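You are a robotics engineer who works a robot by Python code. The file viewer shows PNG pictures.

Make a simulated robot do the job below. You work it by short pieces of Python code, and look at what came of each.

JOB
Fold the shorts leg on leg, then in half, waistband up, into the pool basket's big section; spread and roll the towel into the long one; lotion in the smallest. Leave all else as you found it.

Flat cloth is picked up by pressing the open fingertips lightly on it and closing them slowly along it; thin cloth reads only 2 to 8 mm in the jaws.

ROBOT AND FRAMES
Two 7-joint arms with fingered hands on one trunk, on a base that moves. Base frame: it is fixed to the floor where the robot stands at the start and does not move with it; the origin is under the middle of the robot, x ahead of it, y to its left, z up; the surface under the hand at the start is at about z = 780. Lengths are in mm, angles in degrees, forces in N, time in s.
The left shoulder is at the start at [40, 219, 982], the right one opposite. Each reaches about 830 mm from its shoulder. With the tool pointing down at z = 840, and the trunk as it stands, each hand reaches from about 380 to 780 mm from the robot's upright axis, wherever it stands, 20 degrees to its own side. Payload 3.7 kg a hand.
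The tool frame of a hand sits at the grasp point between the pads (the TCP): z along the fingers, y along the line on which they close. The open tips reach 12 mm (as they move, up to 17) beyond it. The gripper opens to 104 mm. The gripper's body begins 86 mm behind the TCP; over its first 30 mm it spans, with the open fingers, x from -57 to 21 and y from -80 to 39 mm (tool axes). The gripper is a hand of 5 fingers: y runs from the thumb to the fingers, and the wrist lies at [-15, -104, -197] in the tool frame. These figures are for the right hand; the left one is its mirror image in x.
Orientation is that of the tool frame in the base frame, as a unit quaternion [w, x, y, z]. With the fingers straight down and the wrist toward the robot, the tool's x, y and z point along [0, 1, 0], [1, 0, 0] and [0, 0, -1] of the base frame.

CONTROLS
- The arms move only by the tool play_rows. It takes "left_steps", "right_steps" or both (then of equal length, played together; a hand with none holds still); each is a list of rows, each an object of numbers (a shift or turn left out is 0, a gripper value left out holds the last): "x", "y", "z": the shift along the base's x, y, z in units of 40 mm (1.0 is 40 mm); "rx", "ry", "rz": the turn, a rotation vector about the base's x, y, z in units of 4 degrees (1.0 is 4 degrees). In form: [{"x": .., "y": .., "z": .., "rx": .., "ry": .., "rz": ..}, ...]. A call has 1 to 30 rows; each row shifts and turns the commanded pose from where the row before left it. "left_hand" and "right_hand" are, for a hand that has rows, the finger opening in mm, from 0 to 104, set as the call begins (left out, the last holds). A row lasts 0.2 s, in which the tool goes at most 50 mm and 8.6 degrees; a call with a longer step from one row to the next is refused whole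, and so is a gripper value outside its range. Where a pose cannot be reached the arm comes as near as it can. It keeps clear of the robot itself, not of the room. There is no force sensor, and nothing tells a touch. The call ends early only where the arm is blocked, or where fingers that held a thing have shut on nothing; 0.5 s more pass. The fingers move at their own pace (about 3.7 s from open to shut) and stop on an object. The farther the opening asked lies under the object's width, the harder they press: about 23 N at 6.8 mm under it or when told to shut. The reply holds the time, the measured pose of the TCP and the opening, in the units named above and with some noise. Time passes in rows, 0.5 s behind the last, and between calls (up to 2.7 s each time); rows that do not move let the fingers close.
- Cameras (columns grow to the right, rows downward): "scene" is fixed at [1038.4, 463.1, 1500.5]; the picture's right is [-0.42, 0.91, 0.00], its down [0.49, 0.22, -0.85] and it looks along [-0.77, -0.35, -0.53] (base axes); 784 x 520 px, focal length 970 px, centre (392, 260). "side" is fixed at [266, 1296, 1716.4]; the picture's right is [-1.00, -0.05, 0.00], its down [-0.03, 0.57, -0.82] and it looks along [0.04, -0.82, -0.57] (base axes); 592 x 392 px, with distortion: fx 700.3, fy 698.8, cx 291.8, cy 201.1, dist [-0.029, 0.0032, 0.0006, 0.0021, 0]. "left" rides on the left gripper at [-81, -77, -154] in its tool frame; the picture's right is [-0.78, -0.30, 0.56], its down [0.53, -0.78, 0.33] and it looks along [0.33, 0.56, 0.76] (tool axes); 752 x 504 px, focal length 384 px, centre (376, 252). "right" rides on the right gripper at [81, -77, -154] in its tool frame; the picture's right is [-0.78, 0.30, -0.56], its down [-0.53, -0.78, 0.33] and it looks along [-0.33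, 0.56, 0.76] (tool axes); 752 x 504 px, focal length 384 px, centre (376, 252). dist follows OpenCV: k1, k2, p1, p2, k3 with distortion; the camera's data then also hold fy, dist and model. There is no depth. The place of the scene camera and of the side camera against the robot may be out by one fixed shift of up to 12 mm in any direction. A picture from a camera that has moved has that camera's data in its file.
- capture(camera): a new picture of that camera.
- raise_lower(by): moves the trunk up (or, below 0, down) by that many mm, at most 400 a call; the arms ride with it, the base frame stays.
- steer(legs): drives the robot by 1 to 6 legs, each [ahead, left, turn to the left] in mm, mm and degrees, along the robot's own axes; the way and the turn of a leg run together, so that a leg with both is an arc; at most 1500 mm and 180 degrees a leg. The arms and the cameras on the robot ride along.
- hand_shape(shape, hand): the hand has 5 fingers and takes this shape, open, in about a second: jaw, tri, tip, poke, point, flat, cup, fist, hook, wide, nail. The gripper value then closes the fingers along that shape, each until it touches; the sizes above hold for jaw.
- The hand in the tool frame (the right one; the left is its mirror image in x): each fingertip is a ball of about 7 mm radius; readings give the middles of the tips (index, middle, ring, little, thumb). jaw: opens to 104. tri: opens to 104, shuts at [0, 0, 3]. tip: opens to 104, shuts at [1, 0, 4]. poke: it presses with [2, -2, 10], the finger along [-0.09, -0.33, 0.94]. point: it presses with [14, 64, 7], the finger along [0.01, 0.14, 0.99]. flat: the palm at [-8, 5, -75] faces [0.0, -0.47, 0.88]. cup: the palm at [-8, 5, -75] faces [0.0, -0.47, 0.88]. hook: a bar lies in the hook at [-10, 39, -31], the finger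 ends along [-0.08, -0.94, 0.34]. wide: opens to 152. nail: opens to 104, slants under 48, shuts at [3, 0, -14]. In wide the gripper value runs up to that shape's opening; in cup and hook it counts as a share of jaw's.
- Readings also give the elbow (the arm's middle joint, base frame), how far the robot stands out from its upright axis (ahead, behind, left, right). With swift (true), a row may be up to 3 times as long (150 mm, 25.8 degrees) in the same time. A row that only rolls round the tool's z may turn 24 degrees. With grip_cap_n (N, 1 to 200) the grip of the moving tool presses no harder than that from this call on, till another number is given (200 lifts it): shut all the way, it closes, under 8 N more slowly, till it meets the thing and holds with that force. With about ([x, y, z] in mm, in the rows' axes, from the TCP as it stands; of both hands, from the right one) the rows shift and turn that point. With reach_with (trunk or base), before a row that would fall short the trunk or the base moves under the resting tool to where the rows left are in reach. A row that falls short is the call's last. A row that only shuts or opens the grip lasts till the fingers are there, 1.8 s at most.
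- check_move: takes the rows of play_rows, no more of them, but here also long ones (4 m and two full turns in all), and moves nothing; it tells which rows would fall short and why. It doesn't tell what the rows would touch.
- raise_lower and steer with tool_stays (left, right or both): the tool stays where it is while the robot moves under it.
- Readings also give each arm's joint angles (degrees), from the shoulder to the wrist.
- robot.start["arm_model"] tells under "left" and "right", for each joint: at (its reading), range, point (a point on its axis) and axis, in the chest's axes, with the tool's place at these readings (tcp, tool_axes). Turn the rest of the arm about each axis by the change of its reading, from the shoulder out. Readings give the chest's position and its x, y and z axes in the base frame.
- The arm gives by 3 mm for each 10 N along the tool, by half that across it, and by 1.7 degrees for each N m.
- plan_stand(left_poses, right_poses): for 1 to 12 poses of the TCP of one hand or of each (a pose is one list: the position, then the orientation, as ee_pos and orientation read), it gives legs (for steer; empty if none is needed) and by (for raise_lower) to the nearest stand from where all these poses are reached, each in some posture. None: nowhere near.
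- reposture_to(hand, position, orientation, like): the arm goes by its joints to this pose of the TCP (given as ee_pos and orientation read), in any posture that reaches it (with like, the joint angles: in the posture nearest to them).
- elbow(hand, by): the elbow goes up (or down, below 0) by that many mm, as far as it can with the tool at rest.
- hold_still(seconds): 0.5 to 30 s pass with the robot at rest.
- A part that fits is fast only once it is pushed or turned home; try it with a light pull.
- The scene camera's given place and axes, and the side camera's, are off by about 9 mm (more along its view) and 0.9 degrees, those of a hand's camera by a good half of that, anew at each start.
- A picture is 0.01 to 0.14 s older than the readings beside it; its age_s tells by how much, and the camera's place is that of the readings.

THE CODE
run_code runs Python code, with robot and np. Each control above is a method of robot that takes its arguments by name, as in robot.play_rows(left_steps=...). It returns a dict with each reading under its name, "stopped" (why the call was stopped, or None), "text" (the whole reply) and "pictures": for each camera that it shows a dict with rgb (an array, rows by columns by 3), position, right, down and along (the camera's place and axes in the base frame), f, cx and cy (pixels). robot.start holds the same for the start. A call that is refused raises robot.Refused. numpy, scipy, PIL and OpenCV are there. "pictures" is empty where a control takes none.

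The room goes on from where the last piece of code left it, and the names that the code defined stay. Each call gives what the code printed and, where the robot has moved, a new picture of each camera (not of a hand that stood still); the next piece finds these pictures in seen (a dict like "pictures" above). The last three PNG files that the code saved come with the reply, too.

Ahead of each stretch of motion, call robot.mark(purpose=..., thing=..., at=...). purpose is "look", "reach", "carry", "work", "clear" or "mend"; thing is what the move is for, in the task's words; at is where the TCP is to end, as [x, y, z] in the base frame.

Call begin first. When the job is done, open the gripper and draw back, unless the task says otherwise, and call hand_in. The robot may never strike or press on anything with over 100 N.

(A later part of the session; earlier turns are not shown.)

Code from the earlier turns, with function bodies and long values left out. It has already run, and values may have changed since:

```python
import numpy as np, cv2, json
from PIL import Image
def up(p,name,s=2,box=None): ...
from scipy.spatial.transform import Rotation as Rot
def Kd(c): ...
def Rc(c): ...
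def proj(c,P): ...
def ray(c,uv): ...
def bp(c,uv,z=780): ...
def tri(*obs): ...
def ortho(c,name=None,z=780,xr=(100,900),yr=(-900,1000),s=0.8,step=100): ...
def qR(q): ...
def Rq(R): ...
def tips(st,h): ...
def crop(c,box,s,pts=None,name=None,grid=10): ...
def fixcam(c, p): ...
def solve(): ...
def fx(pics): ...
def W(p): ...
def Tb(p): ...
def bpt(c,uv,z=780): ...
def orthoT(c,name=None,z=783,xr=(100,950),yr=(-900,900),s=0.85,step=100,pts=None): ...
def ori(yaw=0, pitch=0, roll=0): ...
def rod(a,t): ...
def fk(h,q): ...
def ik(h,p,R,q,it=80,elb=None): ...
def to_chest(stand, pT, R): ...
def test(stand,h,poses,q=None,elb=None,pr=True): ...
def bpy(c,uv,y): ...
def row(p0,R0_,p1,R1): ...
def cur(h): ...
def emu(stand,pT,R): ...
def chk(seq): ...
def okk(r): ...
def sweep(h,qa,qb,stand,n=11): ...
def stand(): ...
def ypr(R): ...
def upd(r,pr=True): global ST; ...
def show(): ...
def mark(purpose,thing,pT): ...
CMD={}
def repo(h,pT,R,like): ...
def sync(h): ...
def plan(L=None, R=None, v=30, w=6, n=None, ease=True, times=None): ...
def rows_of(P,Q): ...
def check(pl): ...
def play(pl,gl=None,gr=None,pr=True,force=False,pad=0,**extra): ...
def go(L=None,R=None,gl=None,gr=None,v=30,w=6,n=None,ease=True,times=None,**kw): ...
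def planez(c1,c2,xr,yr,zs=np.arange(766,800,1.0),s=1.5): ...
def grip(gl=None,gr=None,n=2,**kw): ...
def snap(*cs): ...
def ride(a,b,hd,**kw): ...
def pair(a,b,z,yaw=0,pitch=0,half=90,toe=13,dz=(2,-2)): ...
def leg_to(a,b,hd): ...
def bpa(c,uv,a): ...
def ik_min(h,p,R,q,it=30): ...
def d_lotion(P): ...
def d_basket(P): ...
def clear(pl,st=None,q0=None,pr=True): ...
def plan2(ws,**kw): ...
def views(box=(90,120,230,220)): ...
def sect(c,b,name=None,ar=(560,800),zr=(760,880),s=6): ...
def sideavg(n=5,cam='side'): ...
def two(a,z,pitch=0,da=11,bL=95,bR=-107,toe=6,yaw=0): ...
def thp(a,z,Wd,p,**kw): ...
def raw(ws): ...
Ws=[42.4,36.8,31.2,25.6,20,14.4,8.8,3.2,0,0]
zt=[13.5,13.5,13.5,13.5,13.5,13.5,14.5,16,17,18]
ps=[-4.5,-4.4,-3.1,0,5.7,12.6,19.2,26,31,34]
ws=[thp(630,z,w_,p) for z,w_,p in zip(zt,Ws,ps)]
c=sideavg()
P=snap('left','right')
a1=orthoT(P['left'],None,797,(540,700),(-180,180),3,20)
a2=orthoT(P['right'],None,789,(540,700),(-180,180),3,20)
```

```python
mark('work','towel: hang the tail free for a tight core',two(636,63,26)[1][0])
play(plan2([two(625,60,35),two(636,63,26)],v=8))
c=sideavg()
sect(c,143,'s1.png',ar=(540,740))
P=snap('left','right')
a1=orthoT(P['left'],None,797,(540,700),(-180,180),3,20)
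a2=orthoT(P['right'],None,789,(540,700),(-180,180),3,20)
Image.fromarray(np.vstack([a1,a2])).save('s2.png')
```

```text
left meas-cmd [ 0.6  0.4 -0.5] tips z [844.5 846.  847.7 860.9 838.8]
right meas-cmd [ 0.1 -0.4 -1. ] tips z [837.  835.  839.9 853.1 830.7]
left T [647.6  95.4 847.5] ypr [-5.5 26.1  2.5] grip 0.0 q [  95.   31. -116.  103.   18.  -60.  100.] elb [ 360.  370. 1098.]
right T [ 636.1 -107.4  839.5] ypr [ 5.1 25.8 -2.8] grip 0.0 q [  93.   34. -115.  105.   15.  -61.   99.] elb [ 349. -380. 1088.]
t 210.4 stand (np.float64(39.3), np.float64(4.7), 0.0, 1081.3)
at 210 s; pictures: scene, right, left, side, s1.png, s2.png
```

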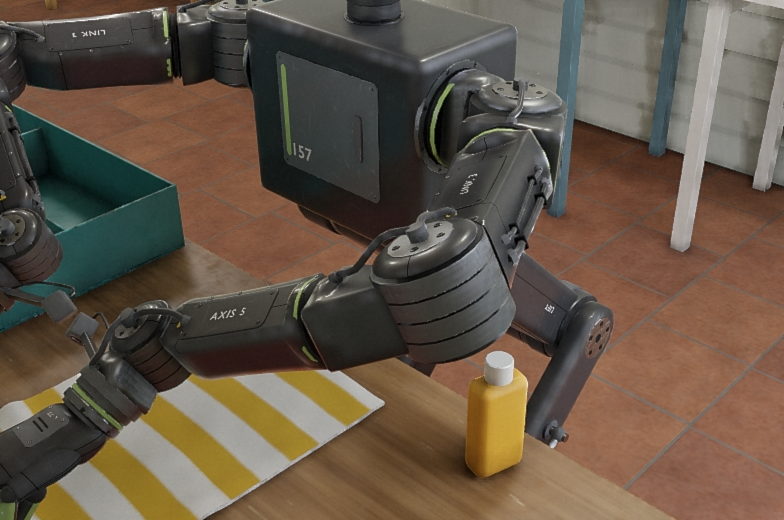

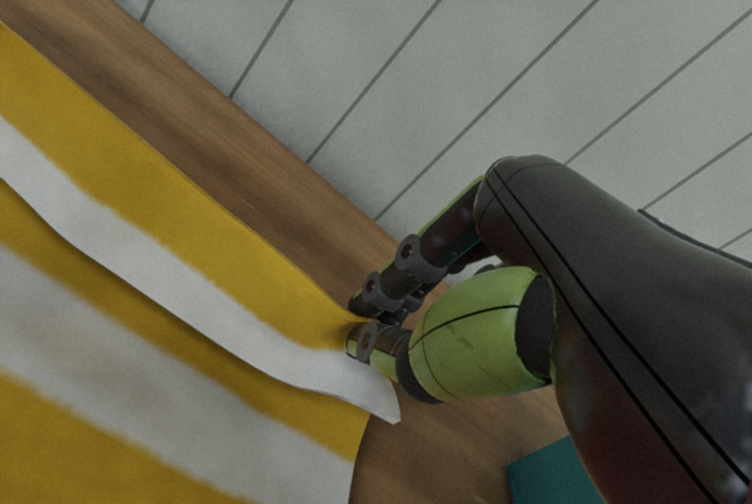

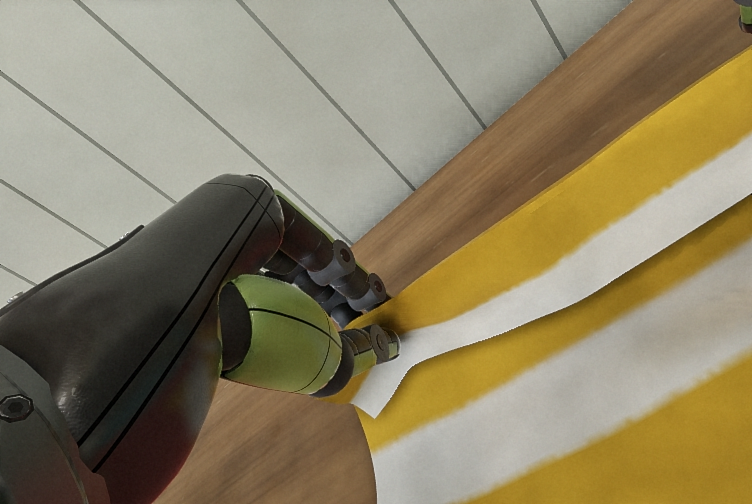

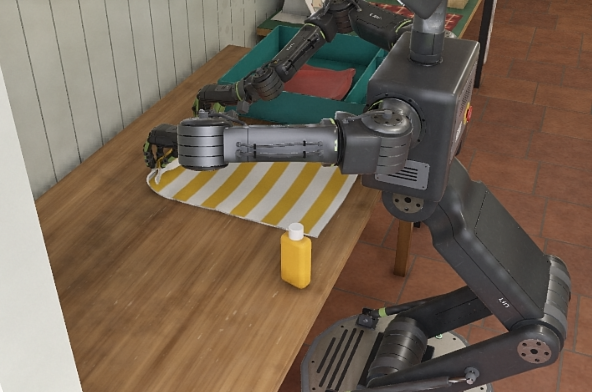

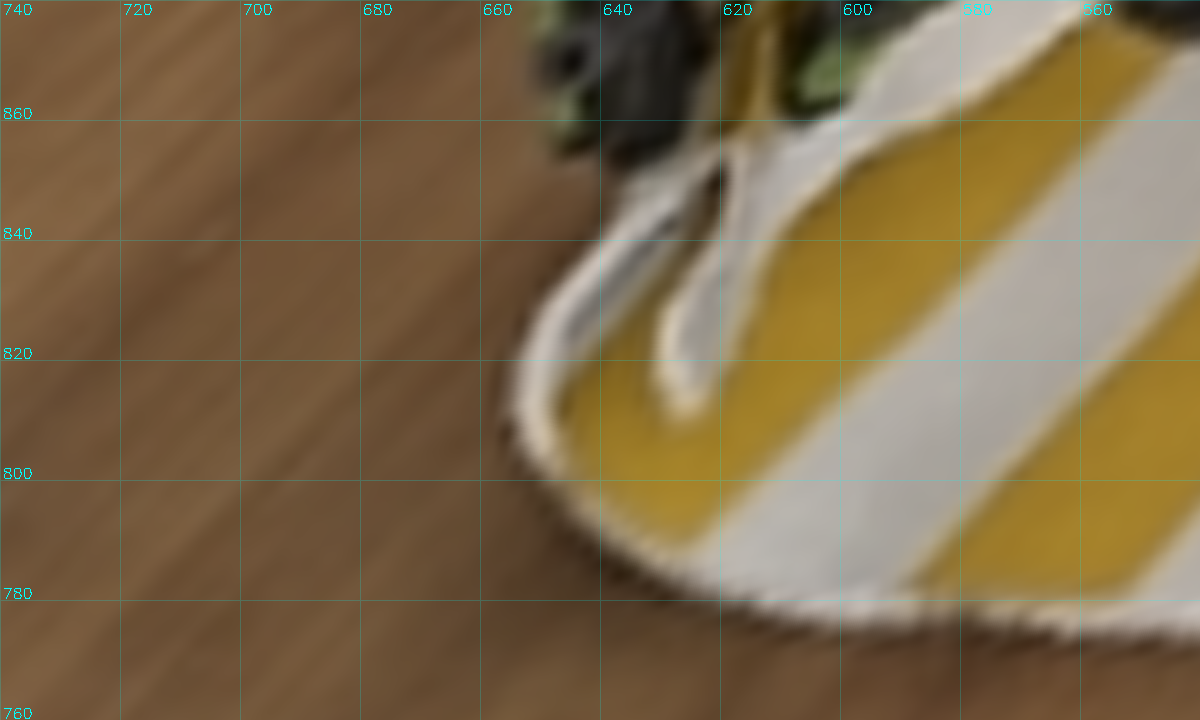

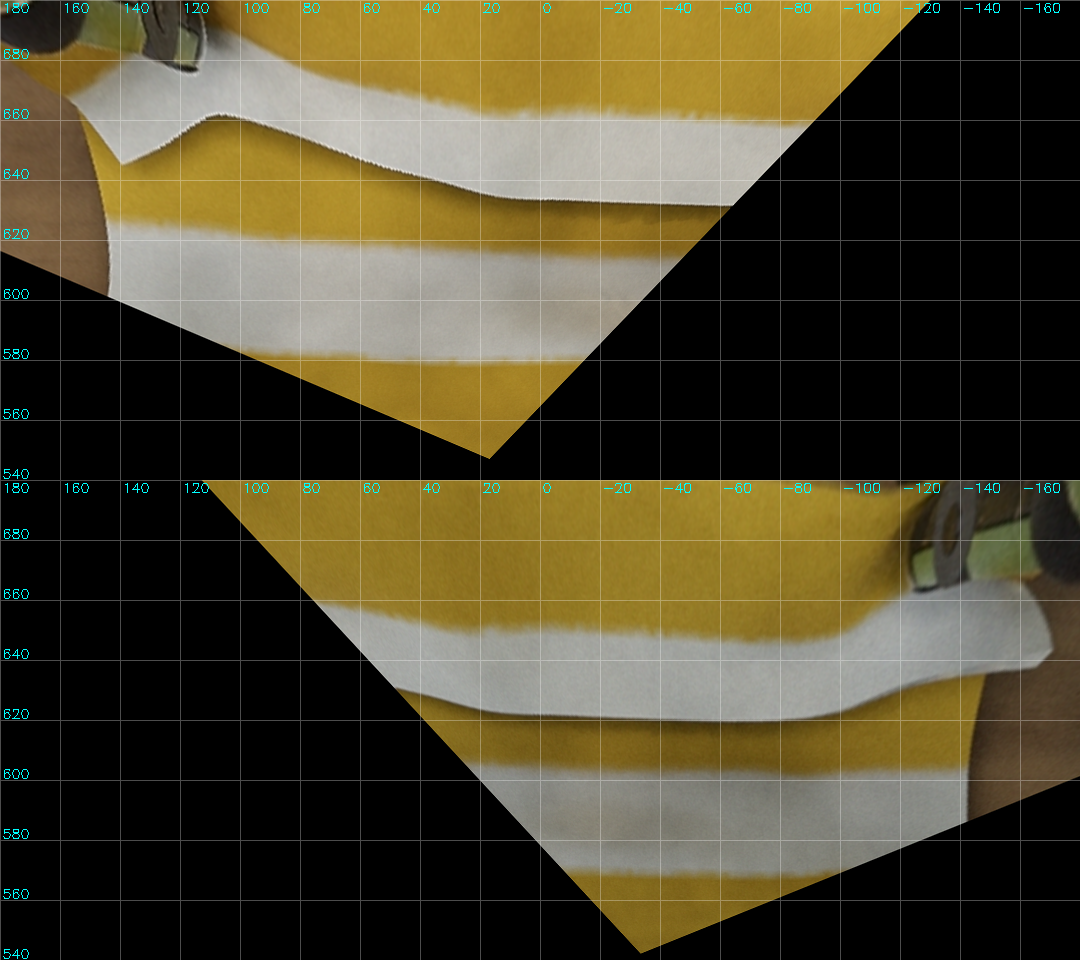

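```python
mark('work','towel: lay the second turn, tail under',two(594,35,42)[1][0])
play(plan2([two(619,57,34),two(606,46,40),two(594,35,42)],v=9))
c=sideavg()
sect(c,143,'s1.png',ar=(520,720))
P=snap('left','right')
a1=orthoT(P['left'],None,797,(520,680),(-180,180),3,20)
a2=orthoT(P['right'],None,789,(520,680),(-180,180),3,20)
Image.fromarray(np.vstack([a1,a2])).save('s2.png')
```

```text
left meas-cmd [-0.4  0.2  0.2] tips z [819.9 821.3 821.3 833.4 809.6]
right meas-cmd [-0.3 -0.5 -0.8] tips z [810.4 808.5 812.9 824.7 801.1]
left T [604.6  95.2 820.2] ypr [-4.4 41.8  4. ] grip 0.0 q [  84.   32. -120.  111.  -12.  -78.  113.] elb [ 356.  373. 1045.]
right T [ 593.7 -107.5  811.7] ypr [ 4.2 41.7 -4.1] grip 0.0 q [  82.   35. -119.  113.  -16.  -77.  112.] elb [ 341. -386. 1033.]
t 212.5 stand (np.float64(39.3), np.float64(4.7), 0.0, 1081.4)
at 213 s; pictures: scene, right, left, side, s1.png, s2.png
```

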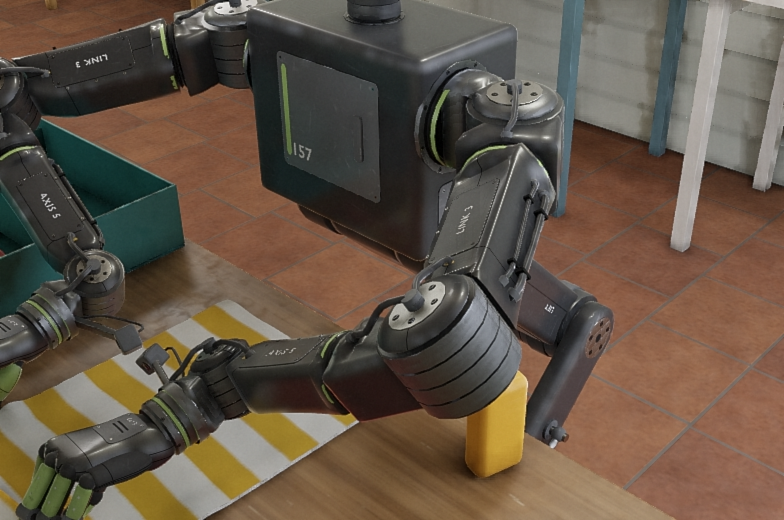

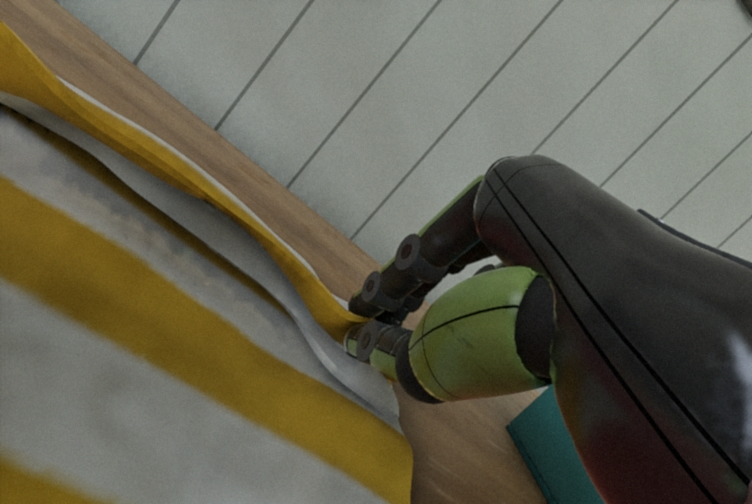

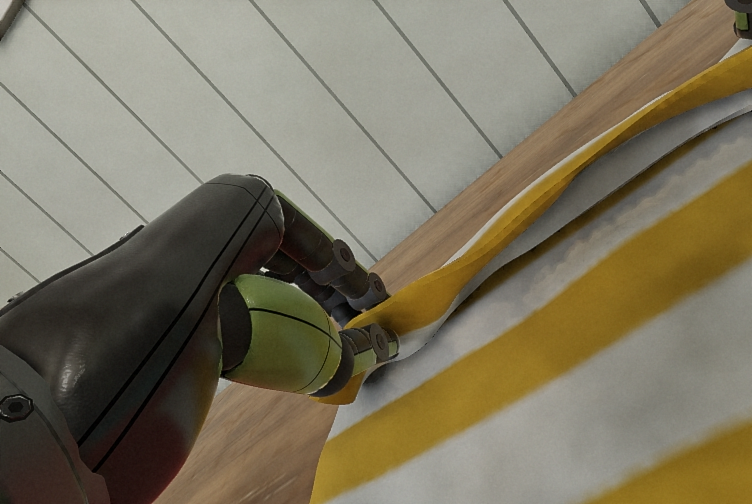

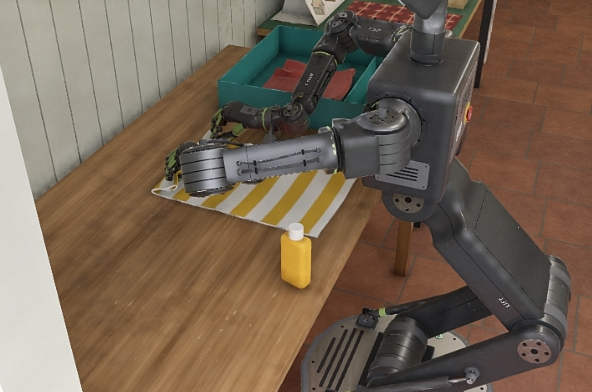

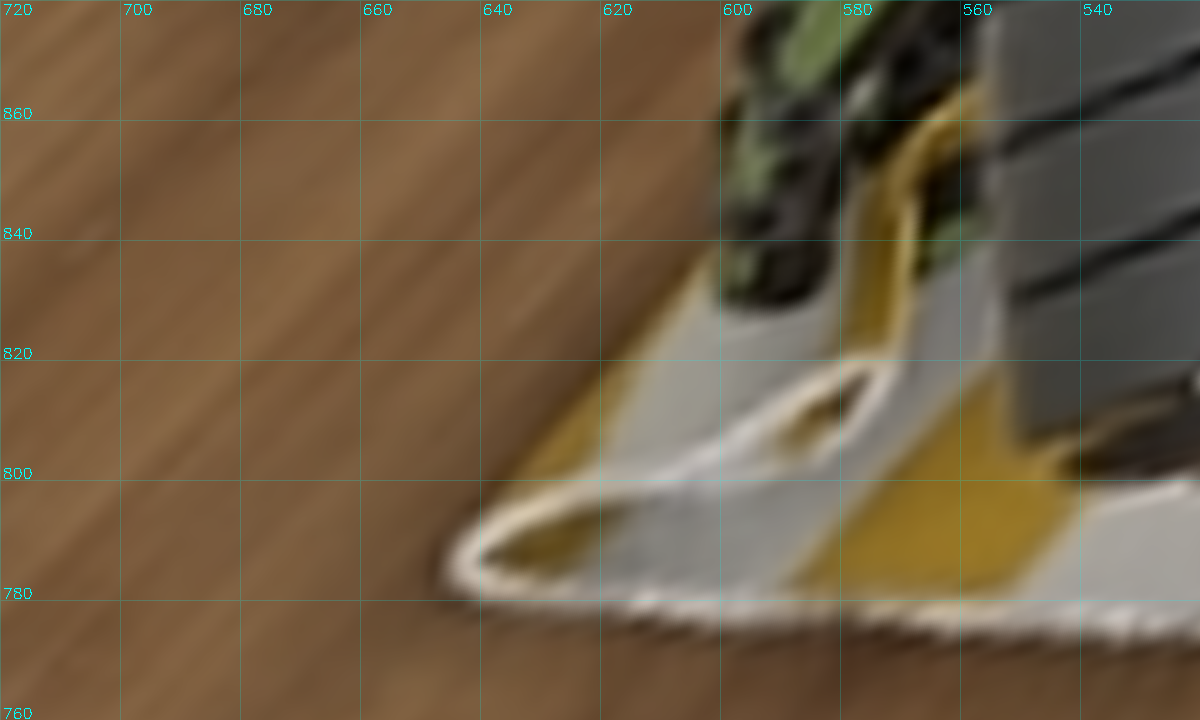

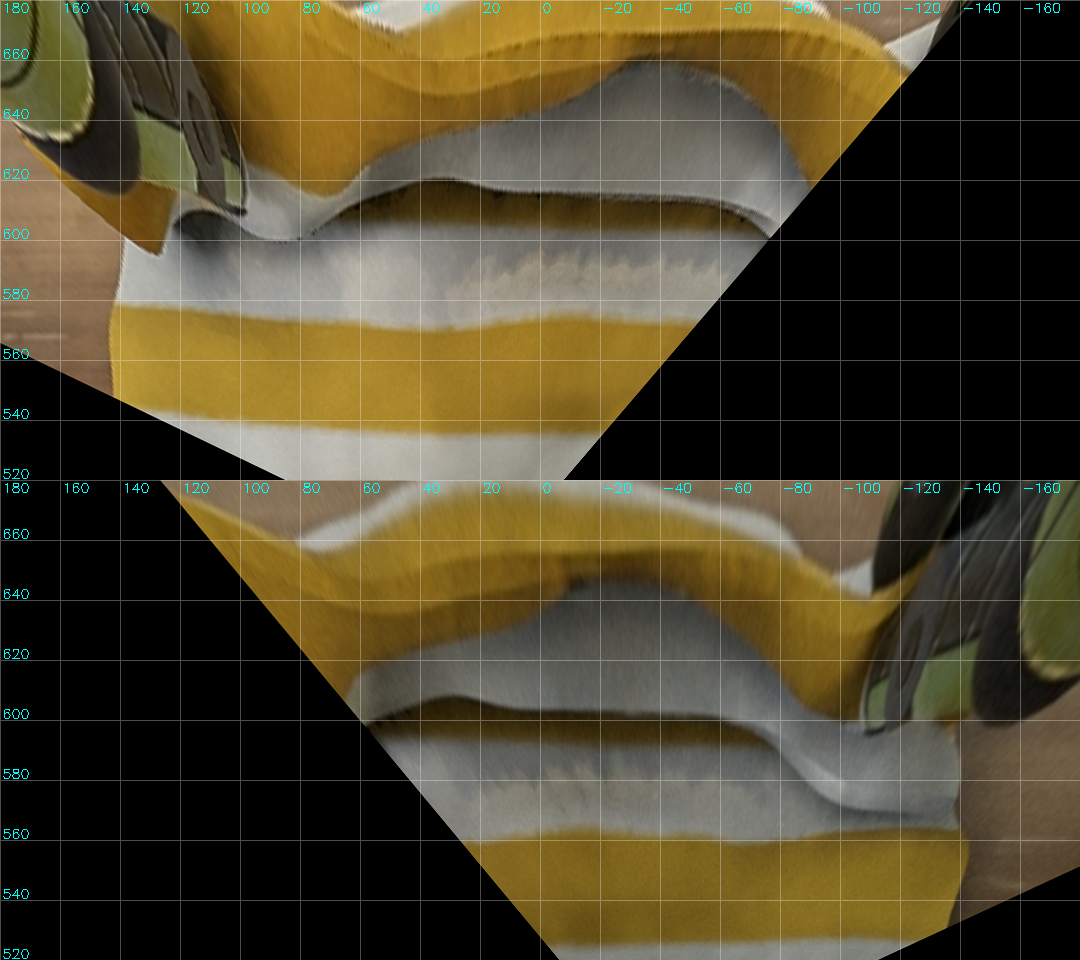

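```python
def avg(cam,n=4): return sideavg(n,cam)
cl,cr=avg('left'),avg('right')
def en(im,g=0.75): return (255*(im/255.)**g).astype(np.uint8)
Image.fromarray(en(cr['rgb'][40:480,0:480])).resize((1440,1320),Image.BICUBIC).save('s1.png')
Image.fromarray(en(cl['rgb'][40:480,272:752])).resize((1440,1320),Image.BICUBIC).save('s2.png')
```

```text
at 213 s; pictures: s1.png, s2.png
```

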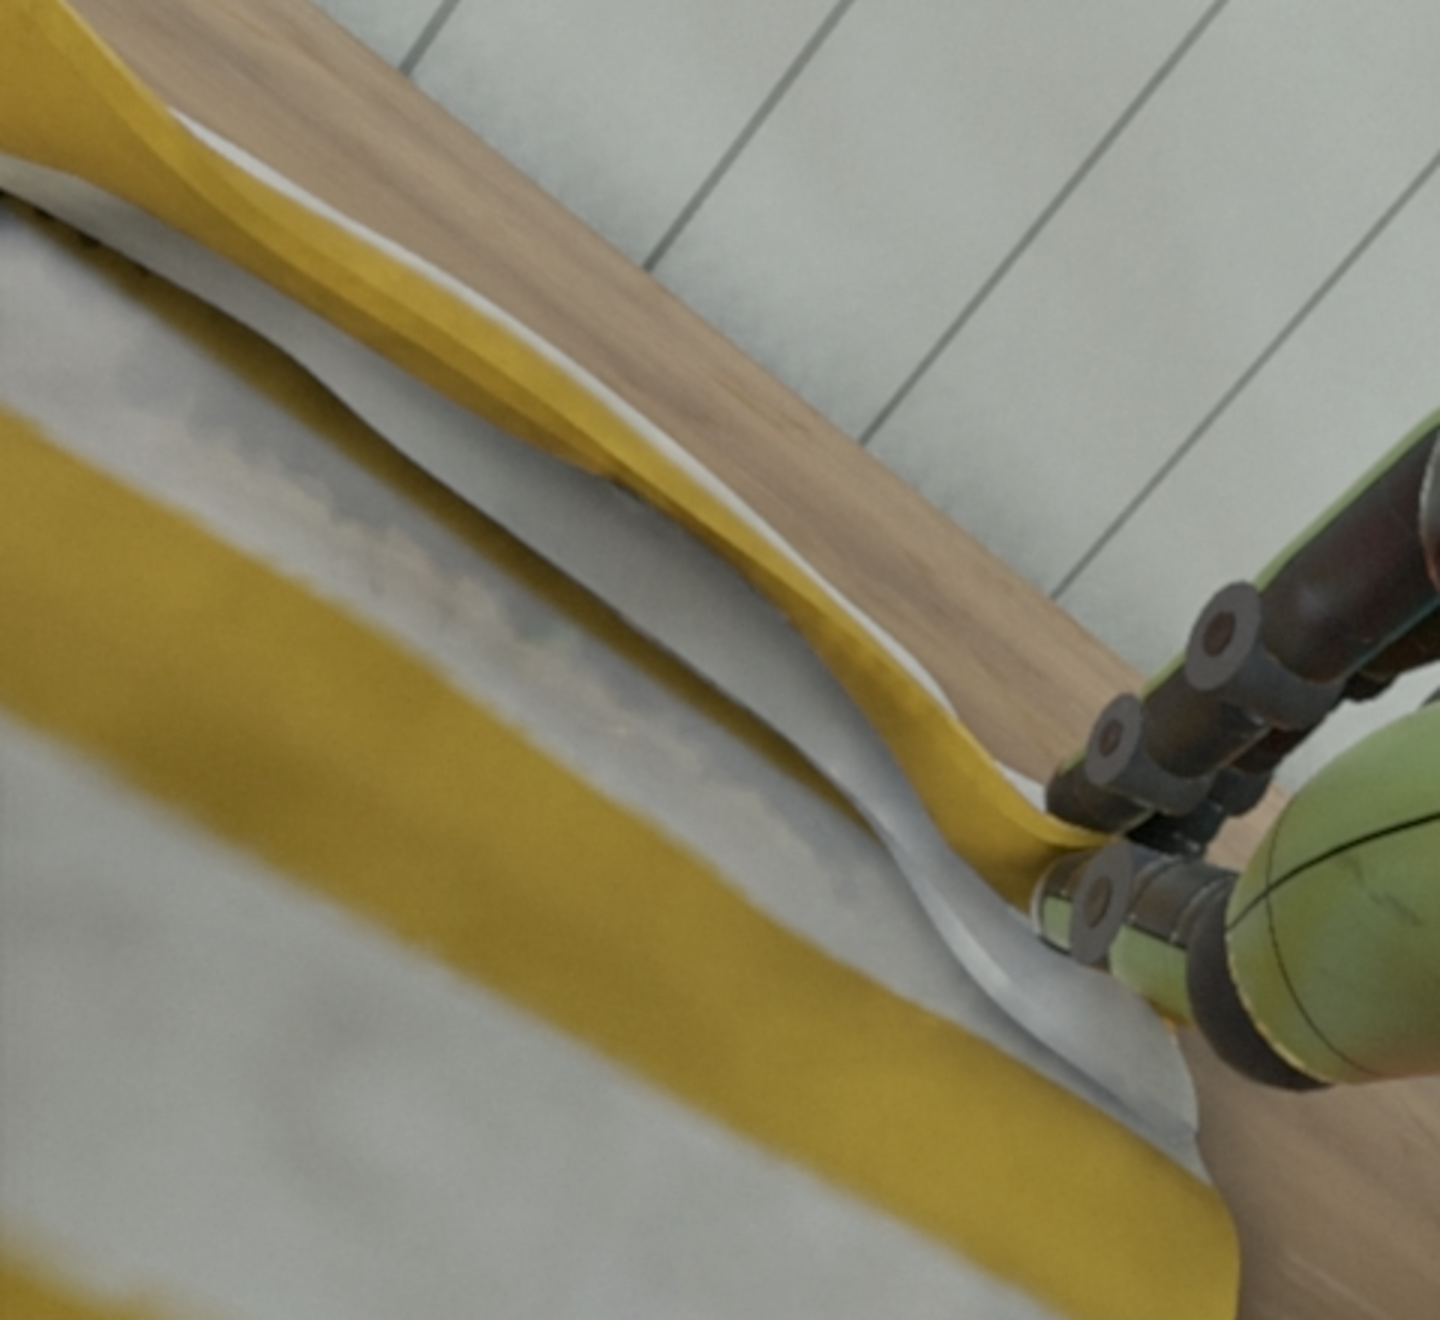

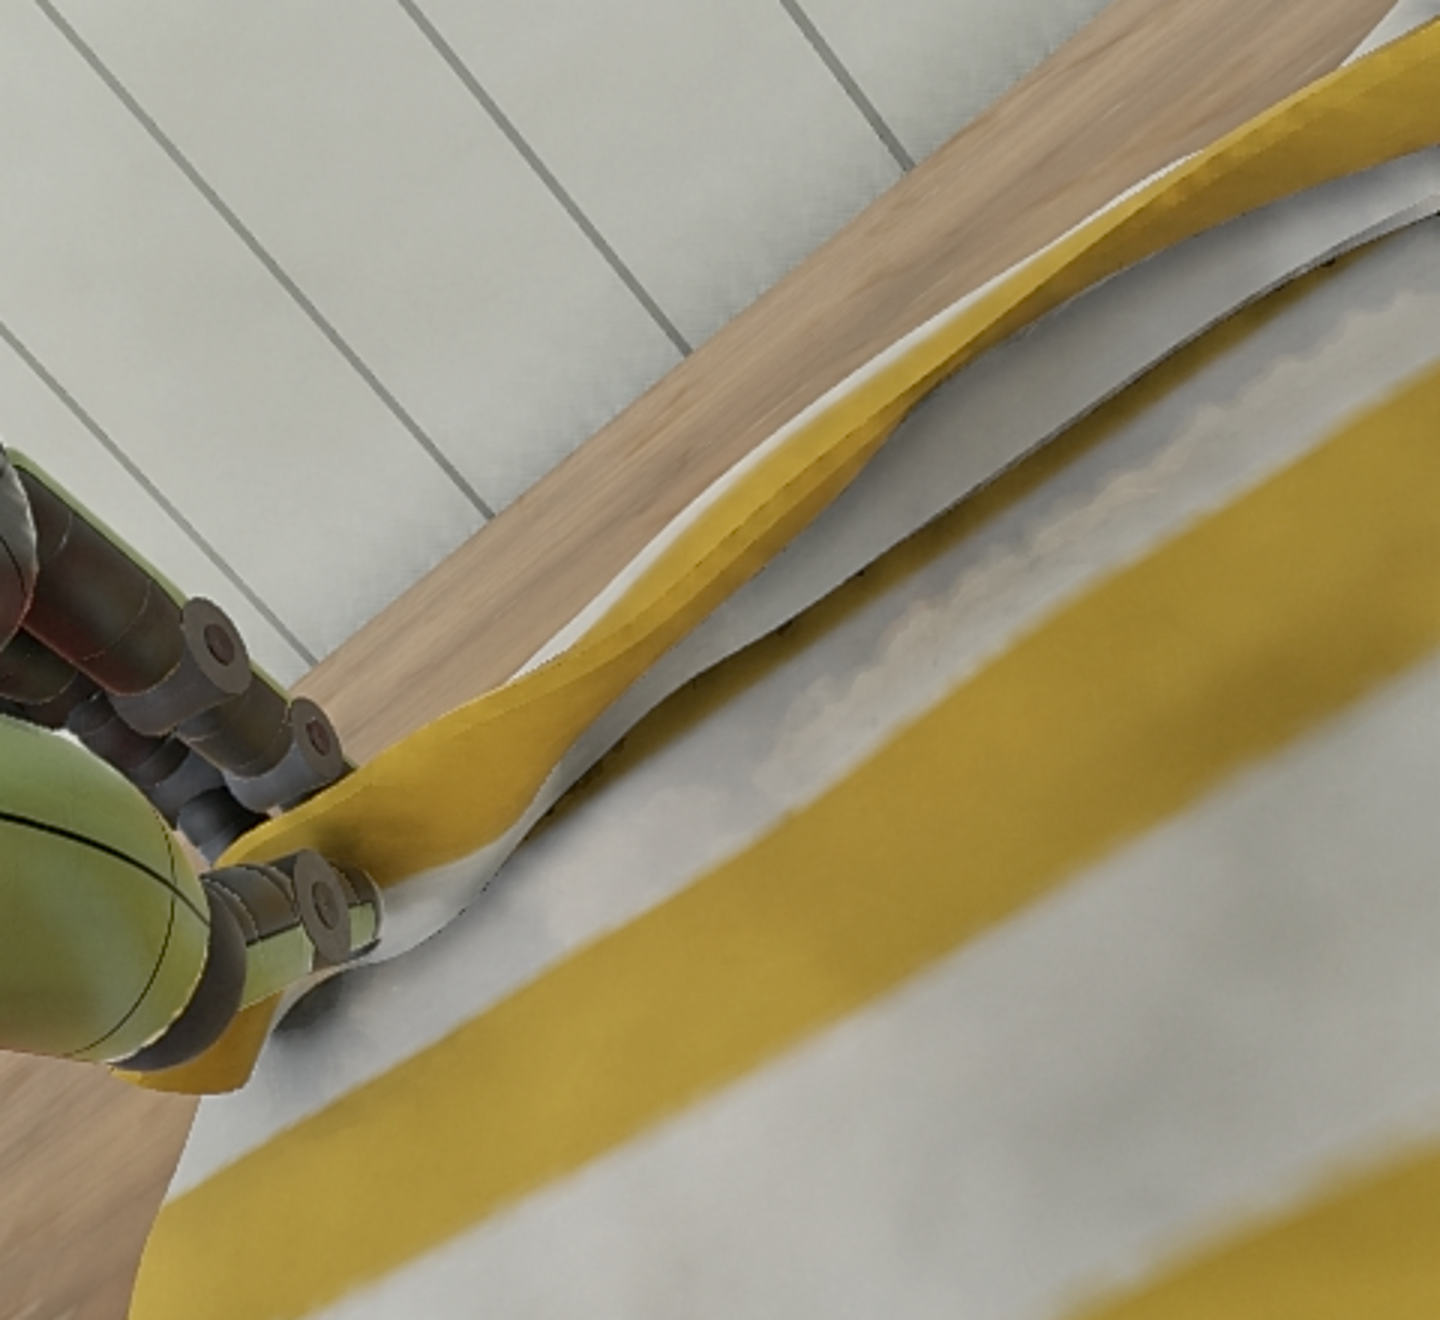

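```python
mark('work','towel: lay the second turn, tail under',two(568,32,40)[1][0])
pl=plan2([two(580,35,41),two(568,32,40)],v=8)
clear(pl)
play(pl)
c=sideavg()
sect(c,143,'s1.png',ar=(500,700))
cl,cr=avg('left'),avg('right')
Image.fromarray(np.hstack([en(cl['rgb'][40:480,272:752]),en(cr['rgb'][40:480,0:480])])).resize((1920,880),Image.BICUBIC).save('s2.png')
```

```text
left {'lotion': 86, 'basket': 280, 'table': 59} end elbow [ 354.  377. 1044.] q [  84.   32. -121.  116.  -11.  -81.  112.]
right {'lotion': 332, 'basket': 36, 'table': 52} end elbow [ 340. -392. 1032.] q [  81.   37. -120.  118.  -15.  -80.  111.]
left meas-cmd [ 0.8 -0.1  0. ] tips z [816.5 817.8 818.  830.2 806.5]
right meas-cmd [-0.6  0.  -1.1] tips z [807.  805.  809.4 821.3 798. ]
left T [579.8  94.9 817. ] ypr [-4.5 40.2  3.9] grip 0.0 q [  84.   32. -121.  116.  -11.  -81.  113.] elb [ 355.  377. 1045.]
right T [ 567.4 -107.   808.4] ypr [ 4.4 39.8 -3.6] grip 0.0 q [  81.   36. -120.  118.  -15.  -80.  112.] elb [ 338. -390. 1033.]
t 214.3 stand (np.float64(39.3), np.float64(4.7), 0.0, 1082.2)
at 214 s; pictures: scene, right, left, side, s1.png, s2.png
```

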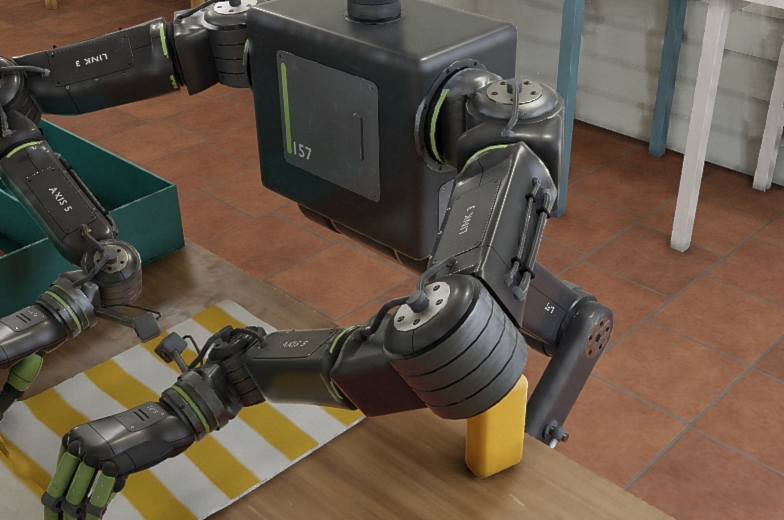

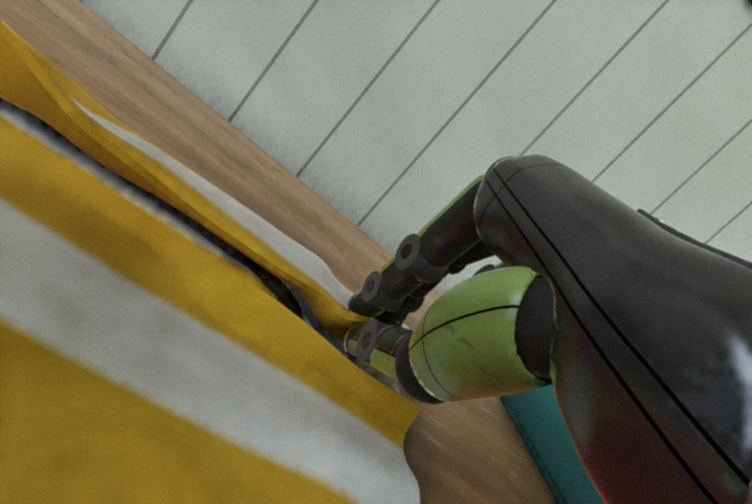

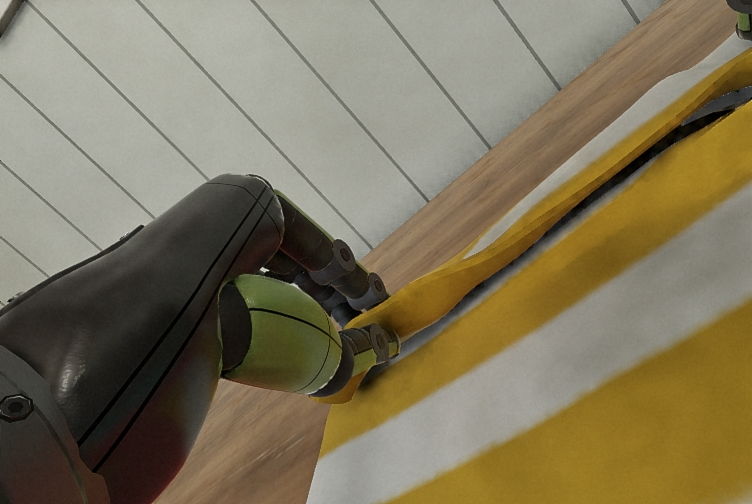

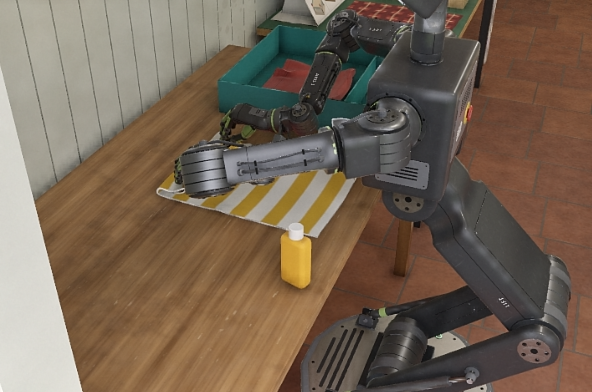

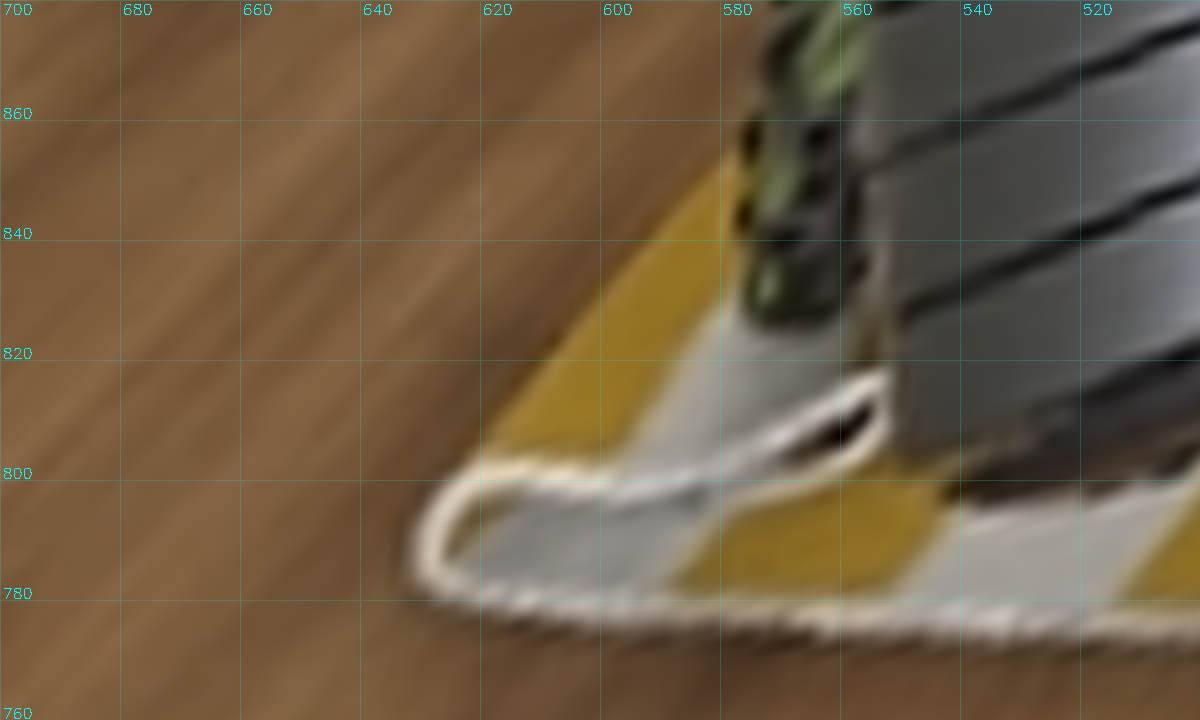

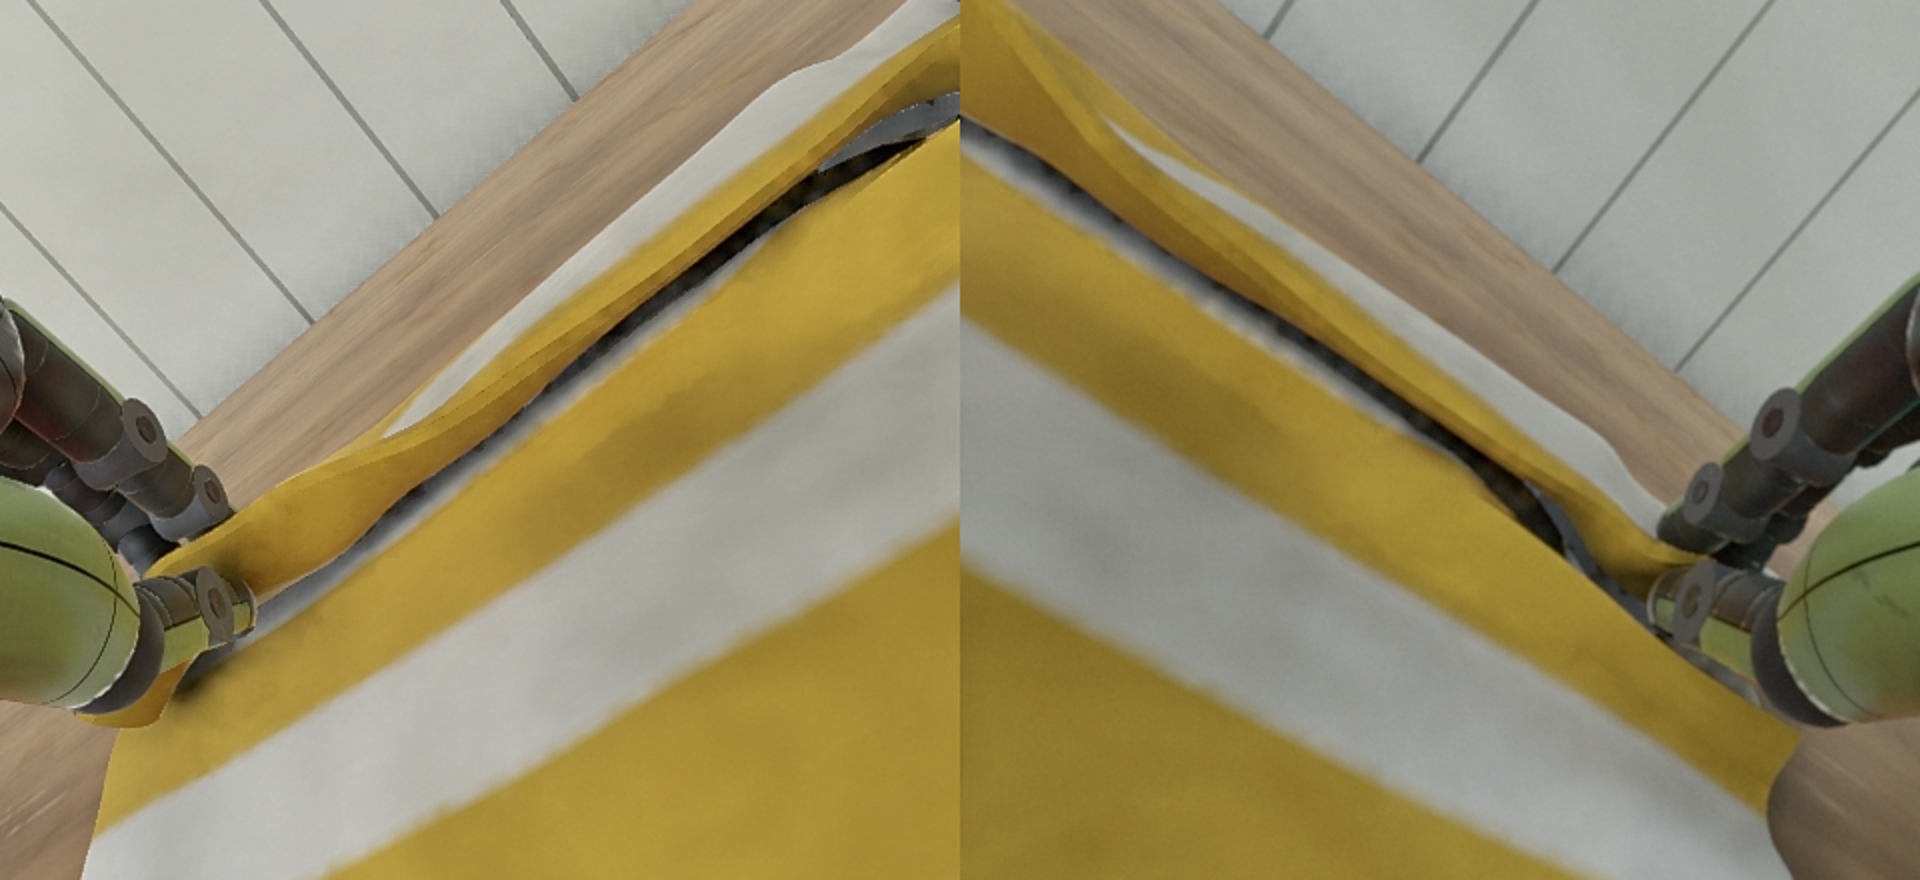

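```python
kw=dict(bL=97.5,bR=-109.5)
mark('work','towel: tuck the tail into the core',two(595,29,45,**kw)[1][0])
pl=plan2([two(572,31,41,**kw),two(595,29,45,**kw)],v=7)
clear(pl)
play(pl)
c=sideavg()
sect(c,143,'s1.png',ar=(500,700))
cl,cr=avg('left'),avg('right')
Image.fromarray(np.hstack([en(cl['rgb'][40:480,272:752]),en(cr['rgb'][40:480,0:480])])).resize((1920,880),Image.BICUBIC).save('s2.png')
```

```text
left {'lotion': 81, 'basket': 280, 'table': 42} end elbow [ 357.  370. 1037.] q [  83.   31. -122.  109.  -17.  -79.  116.]
right {'lotion': 332, 'basket': 25, 'table': 35} end elbow [ 343. -384. 1025.] q [  80.   35. -121.  111.  -21.  -79.  114.]
left meas-cmd [0.  0.2 0.4] tips z [814.4 816.4 815.6 827.4 803.5]
right meas-cmd [-0.3  0.2 -0.6] tips z [804.8 803.  807.2 818.6 795. ]
left T [606.   97.7 814.4] ypr [-4.3 44.9  4.3] grip 0.0 q [  82.   31. -121.  110.  -17.  -79.  115.] elb [ 355.  372. 1034.]
right T [ 594.7 -109.3  805.9] ypr [ 4.3 44.7 -4.1] grip 0.0 q [  79.   35. -120.  111.  -21.  -78.  114.] elb [ 340. -385. 1023.]
t 215.9 stand (np.float64(39.3), np.float64(4.7), 0.0, 1082.2)
at 216 s; pictures: scene, right, left, side, s1.png, s2.png
```

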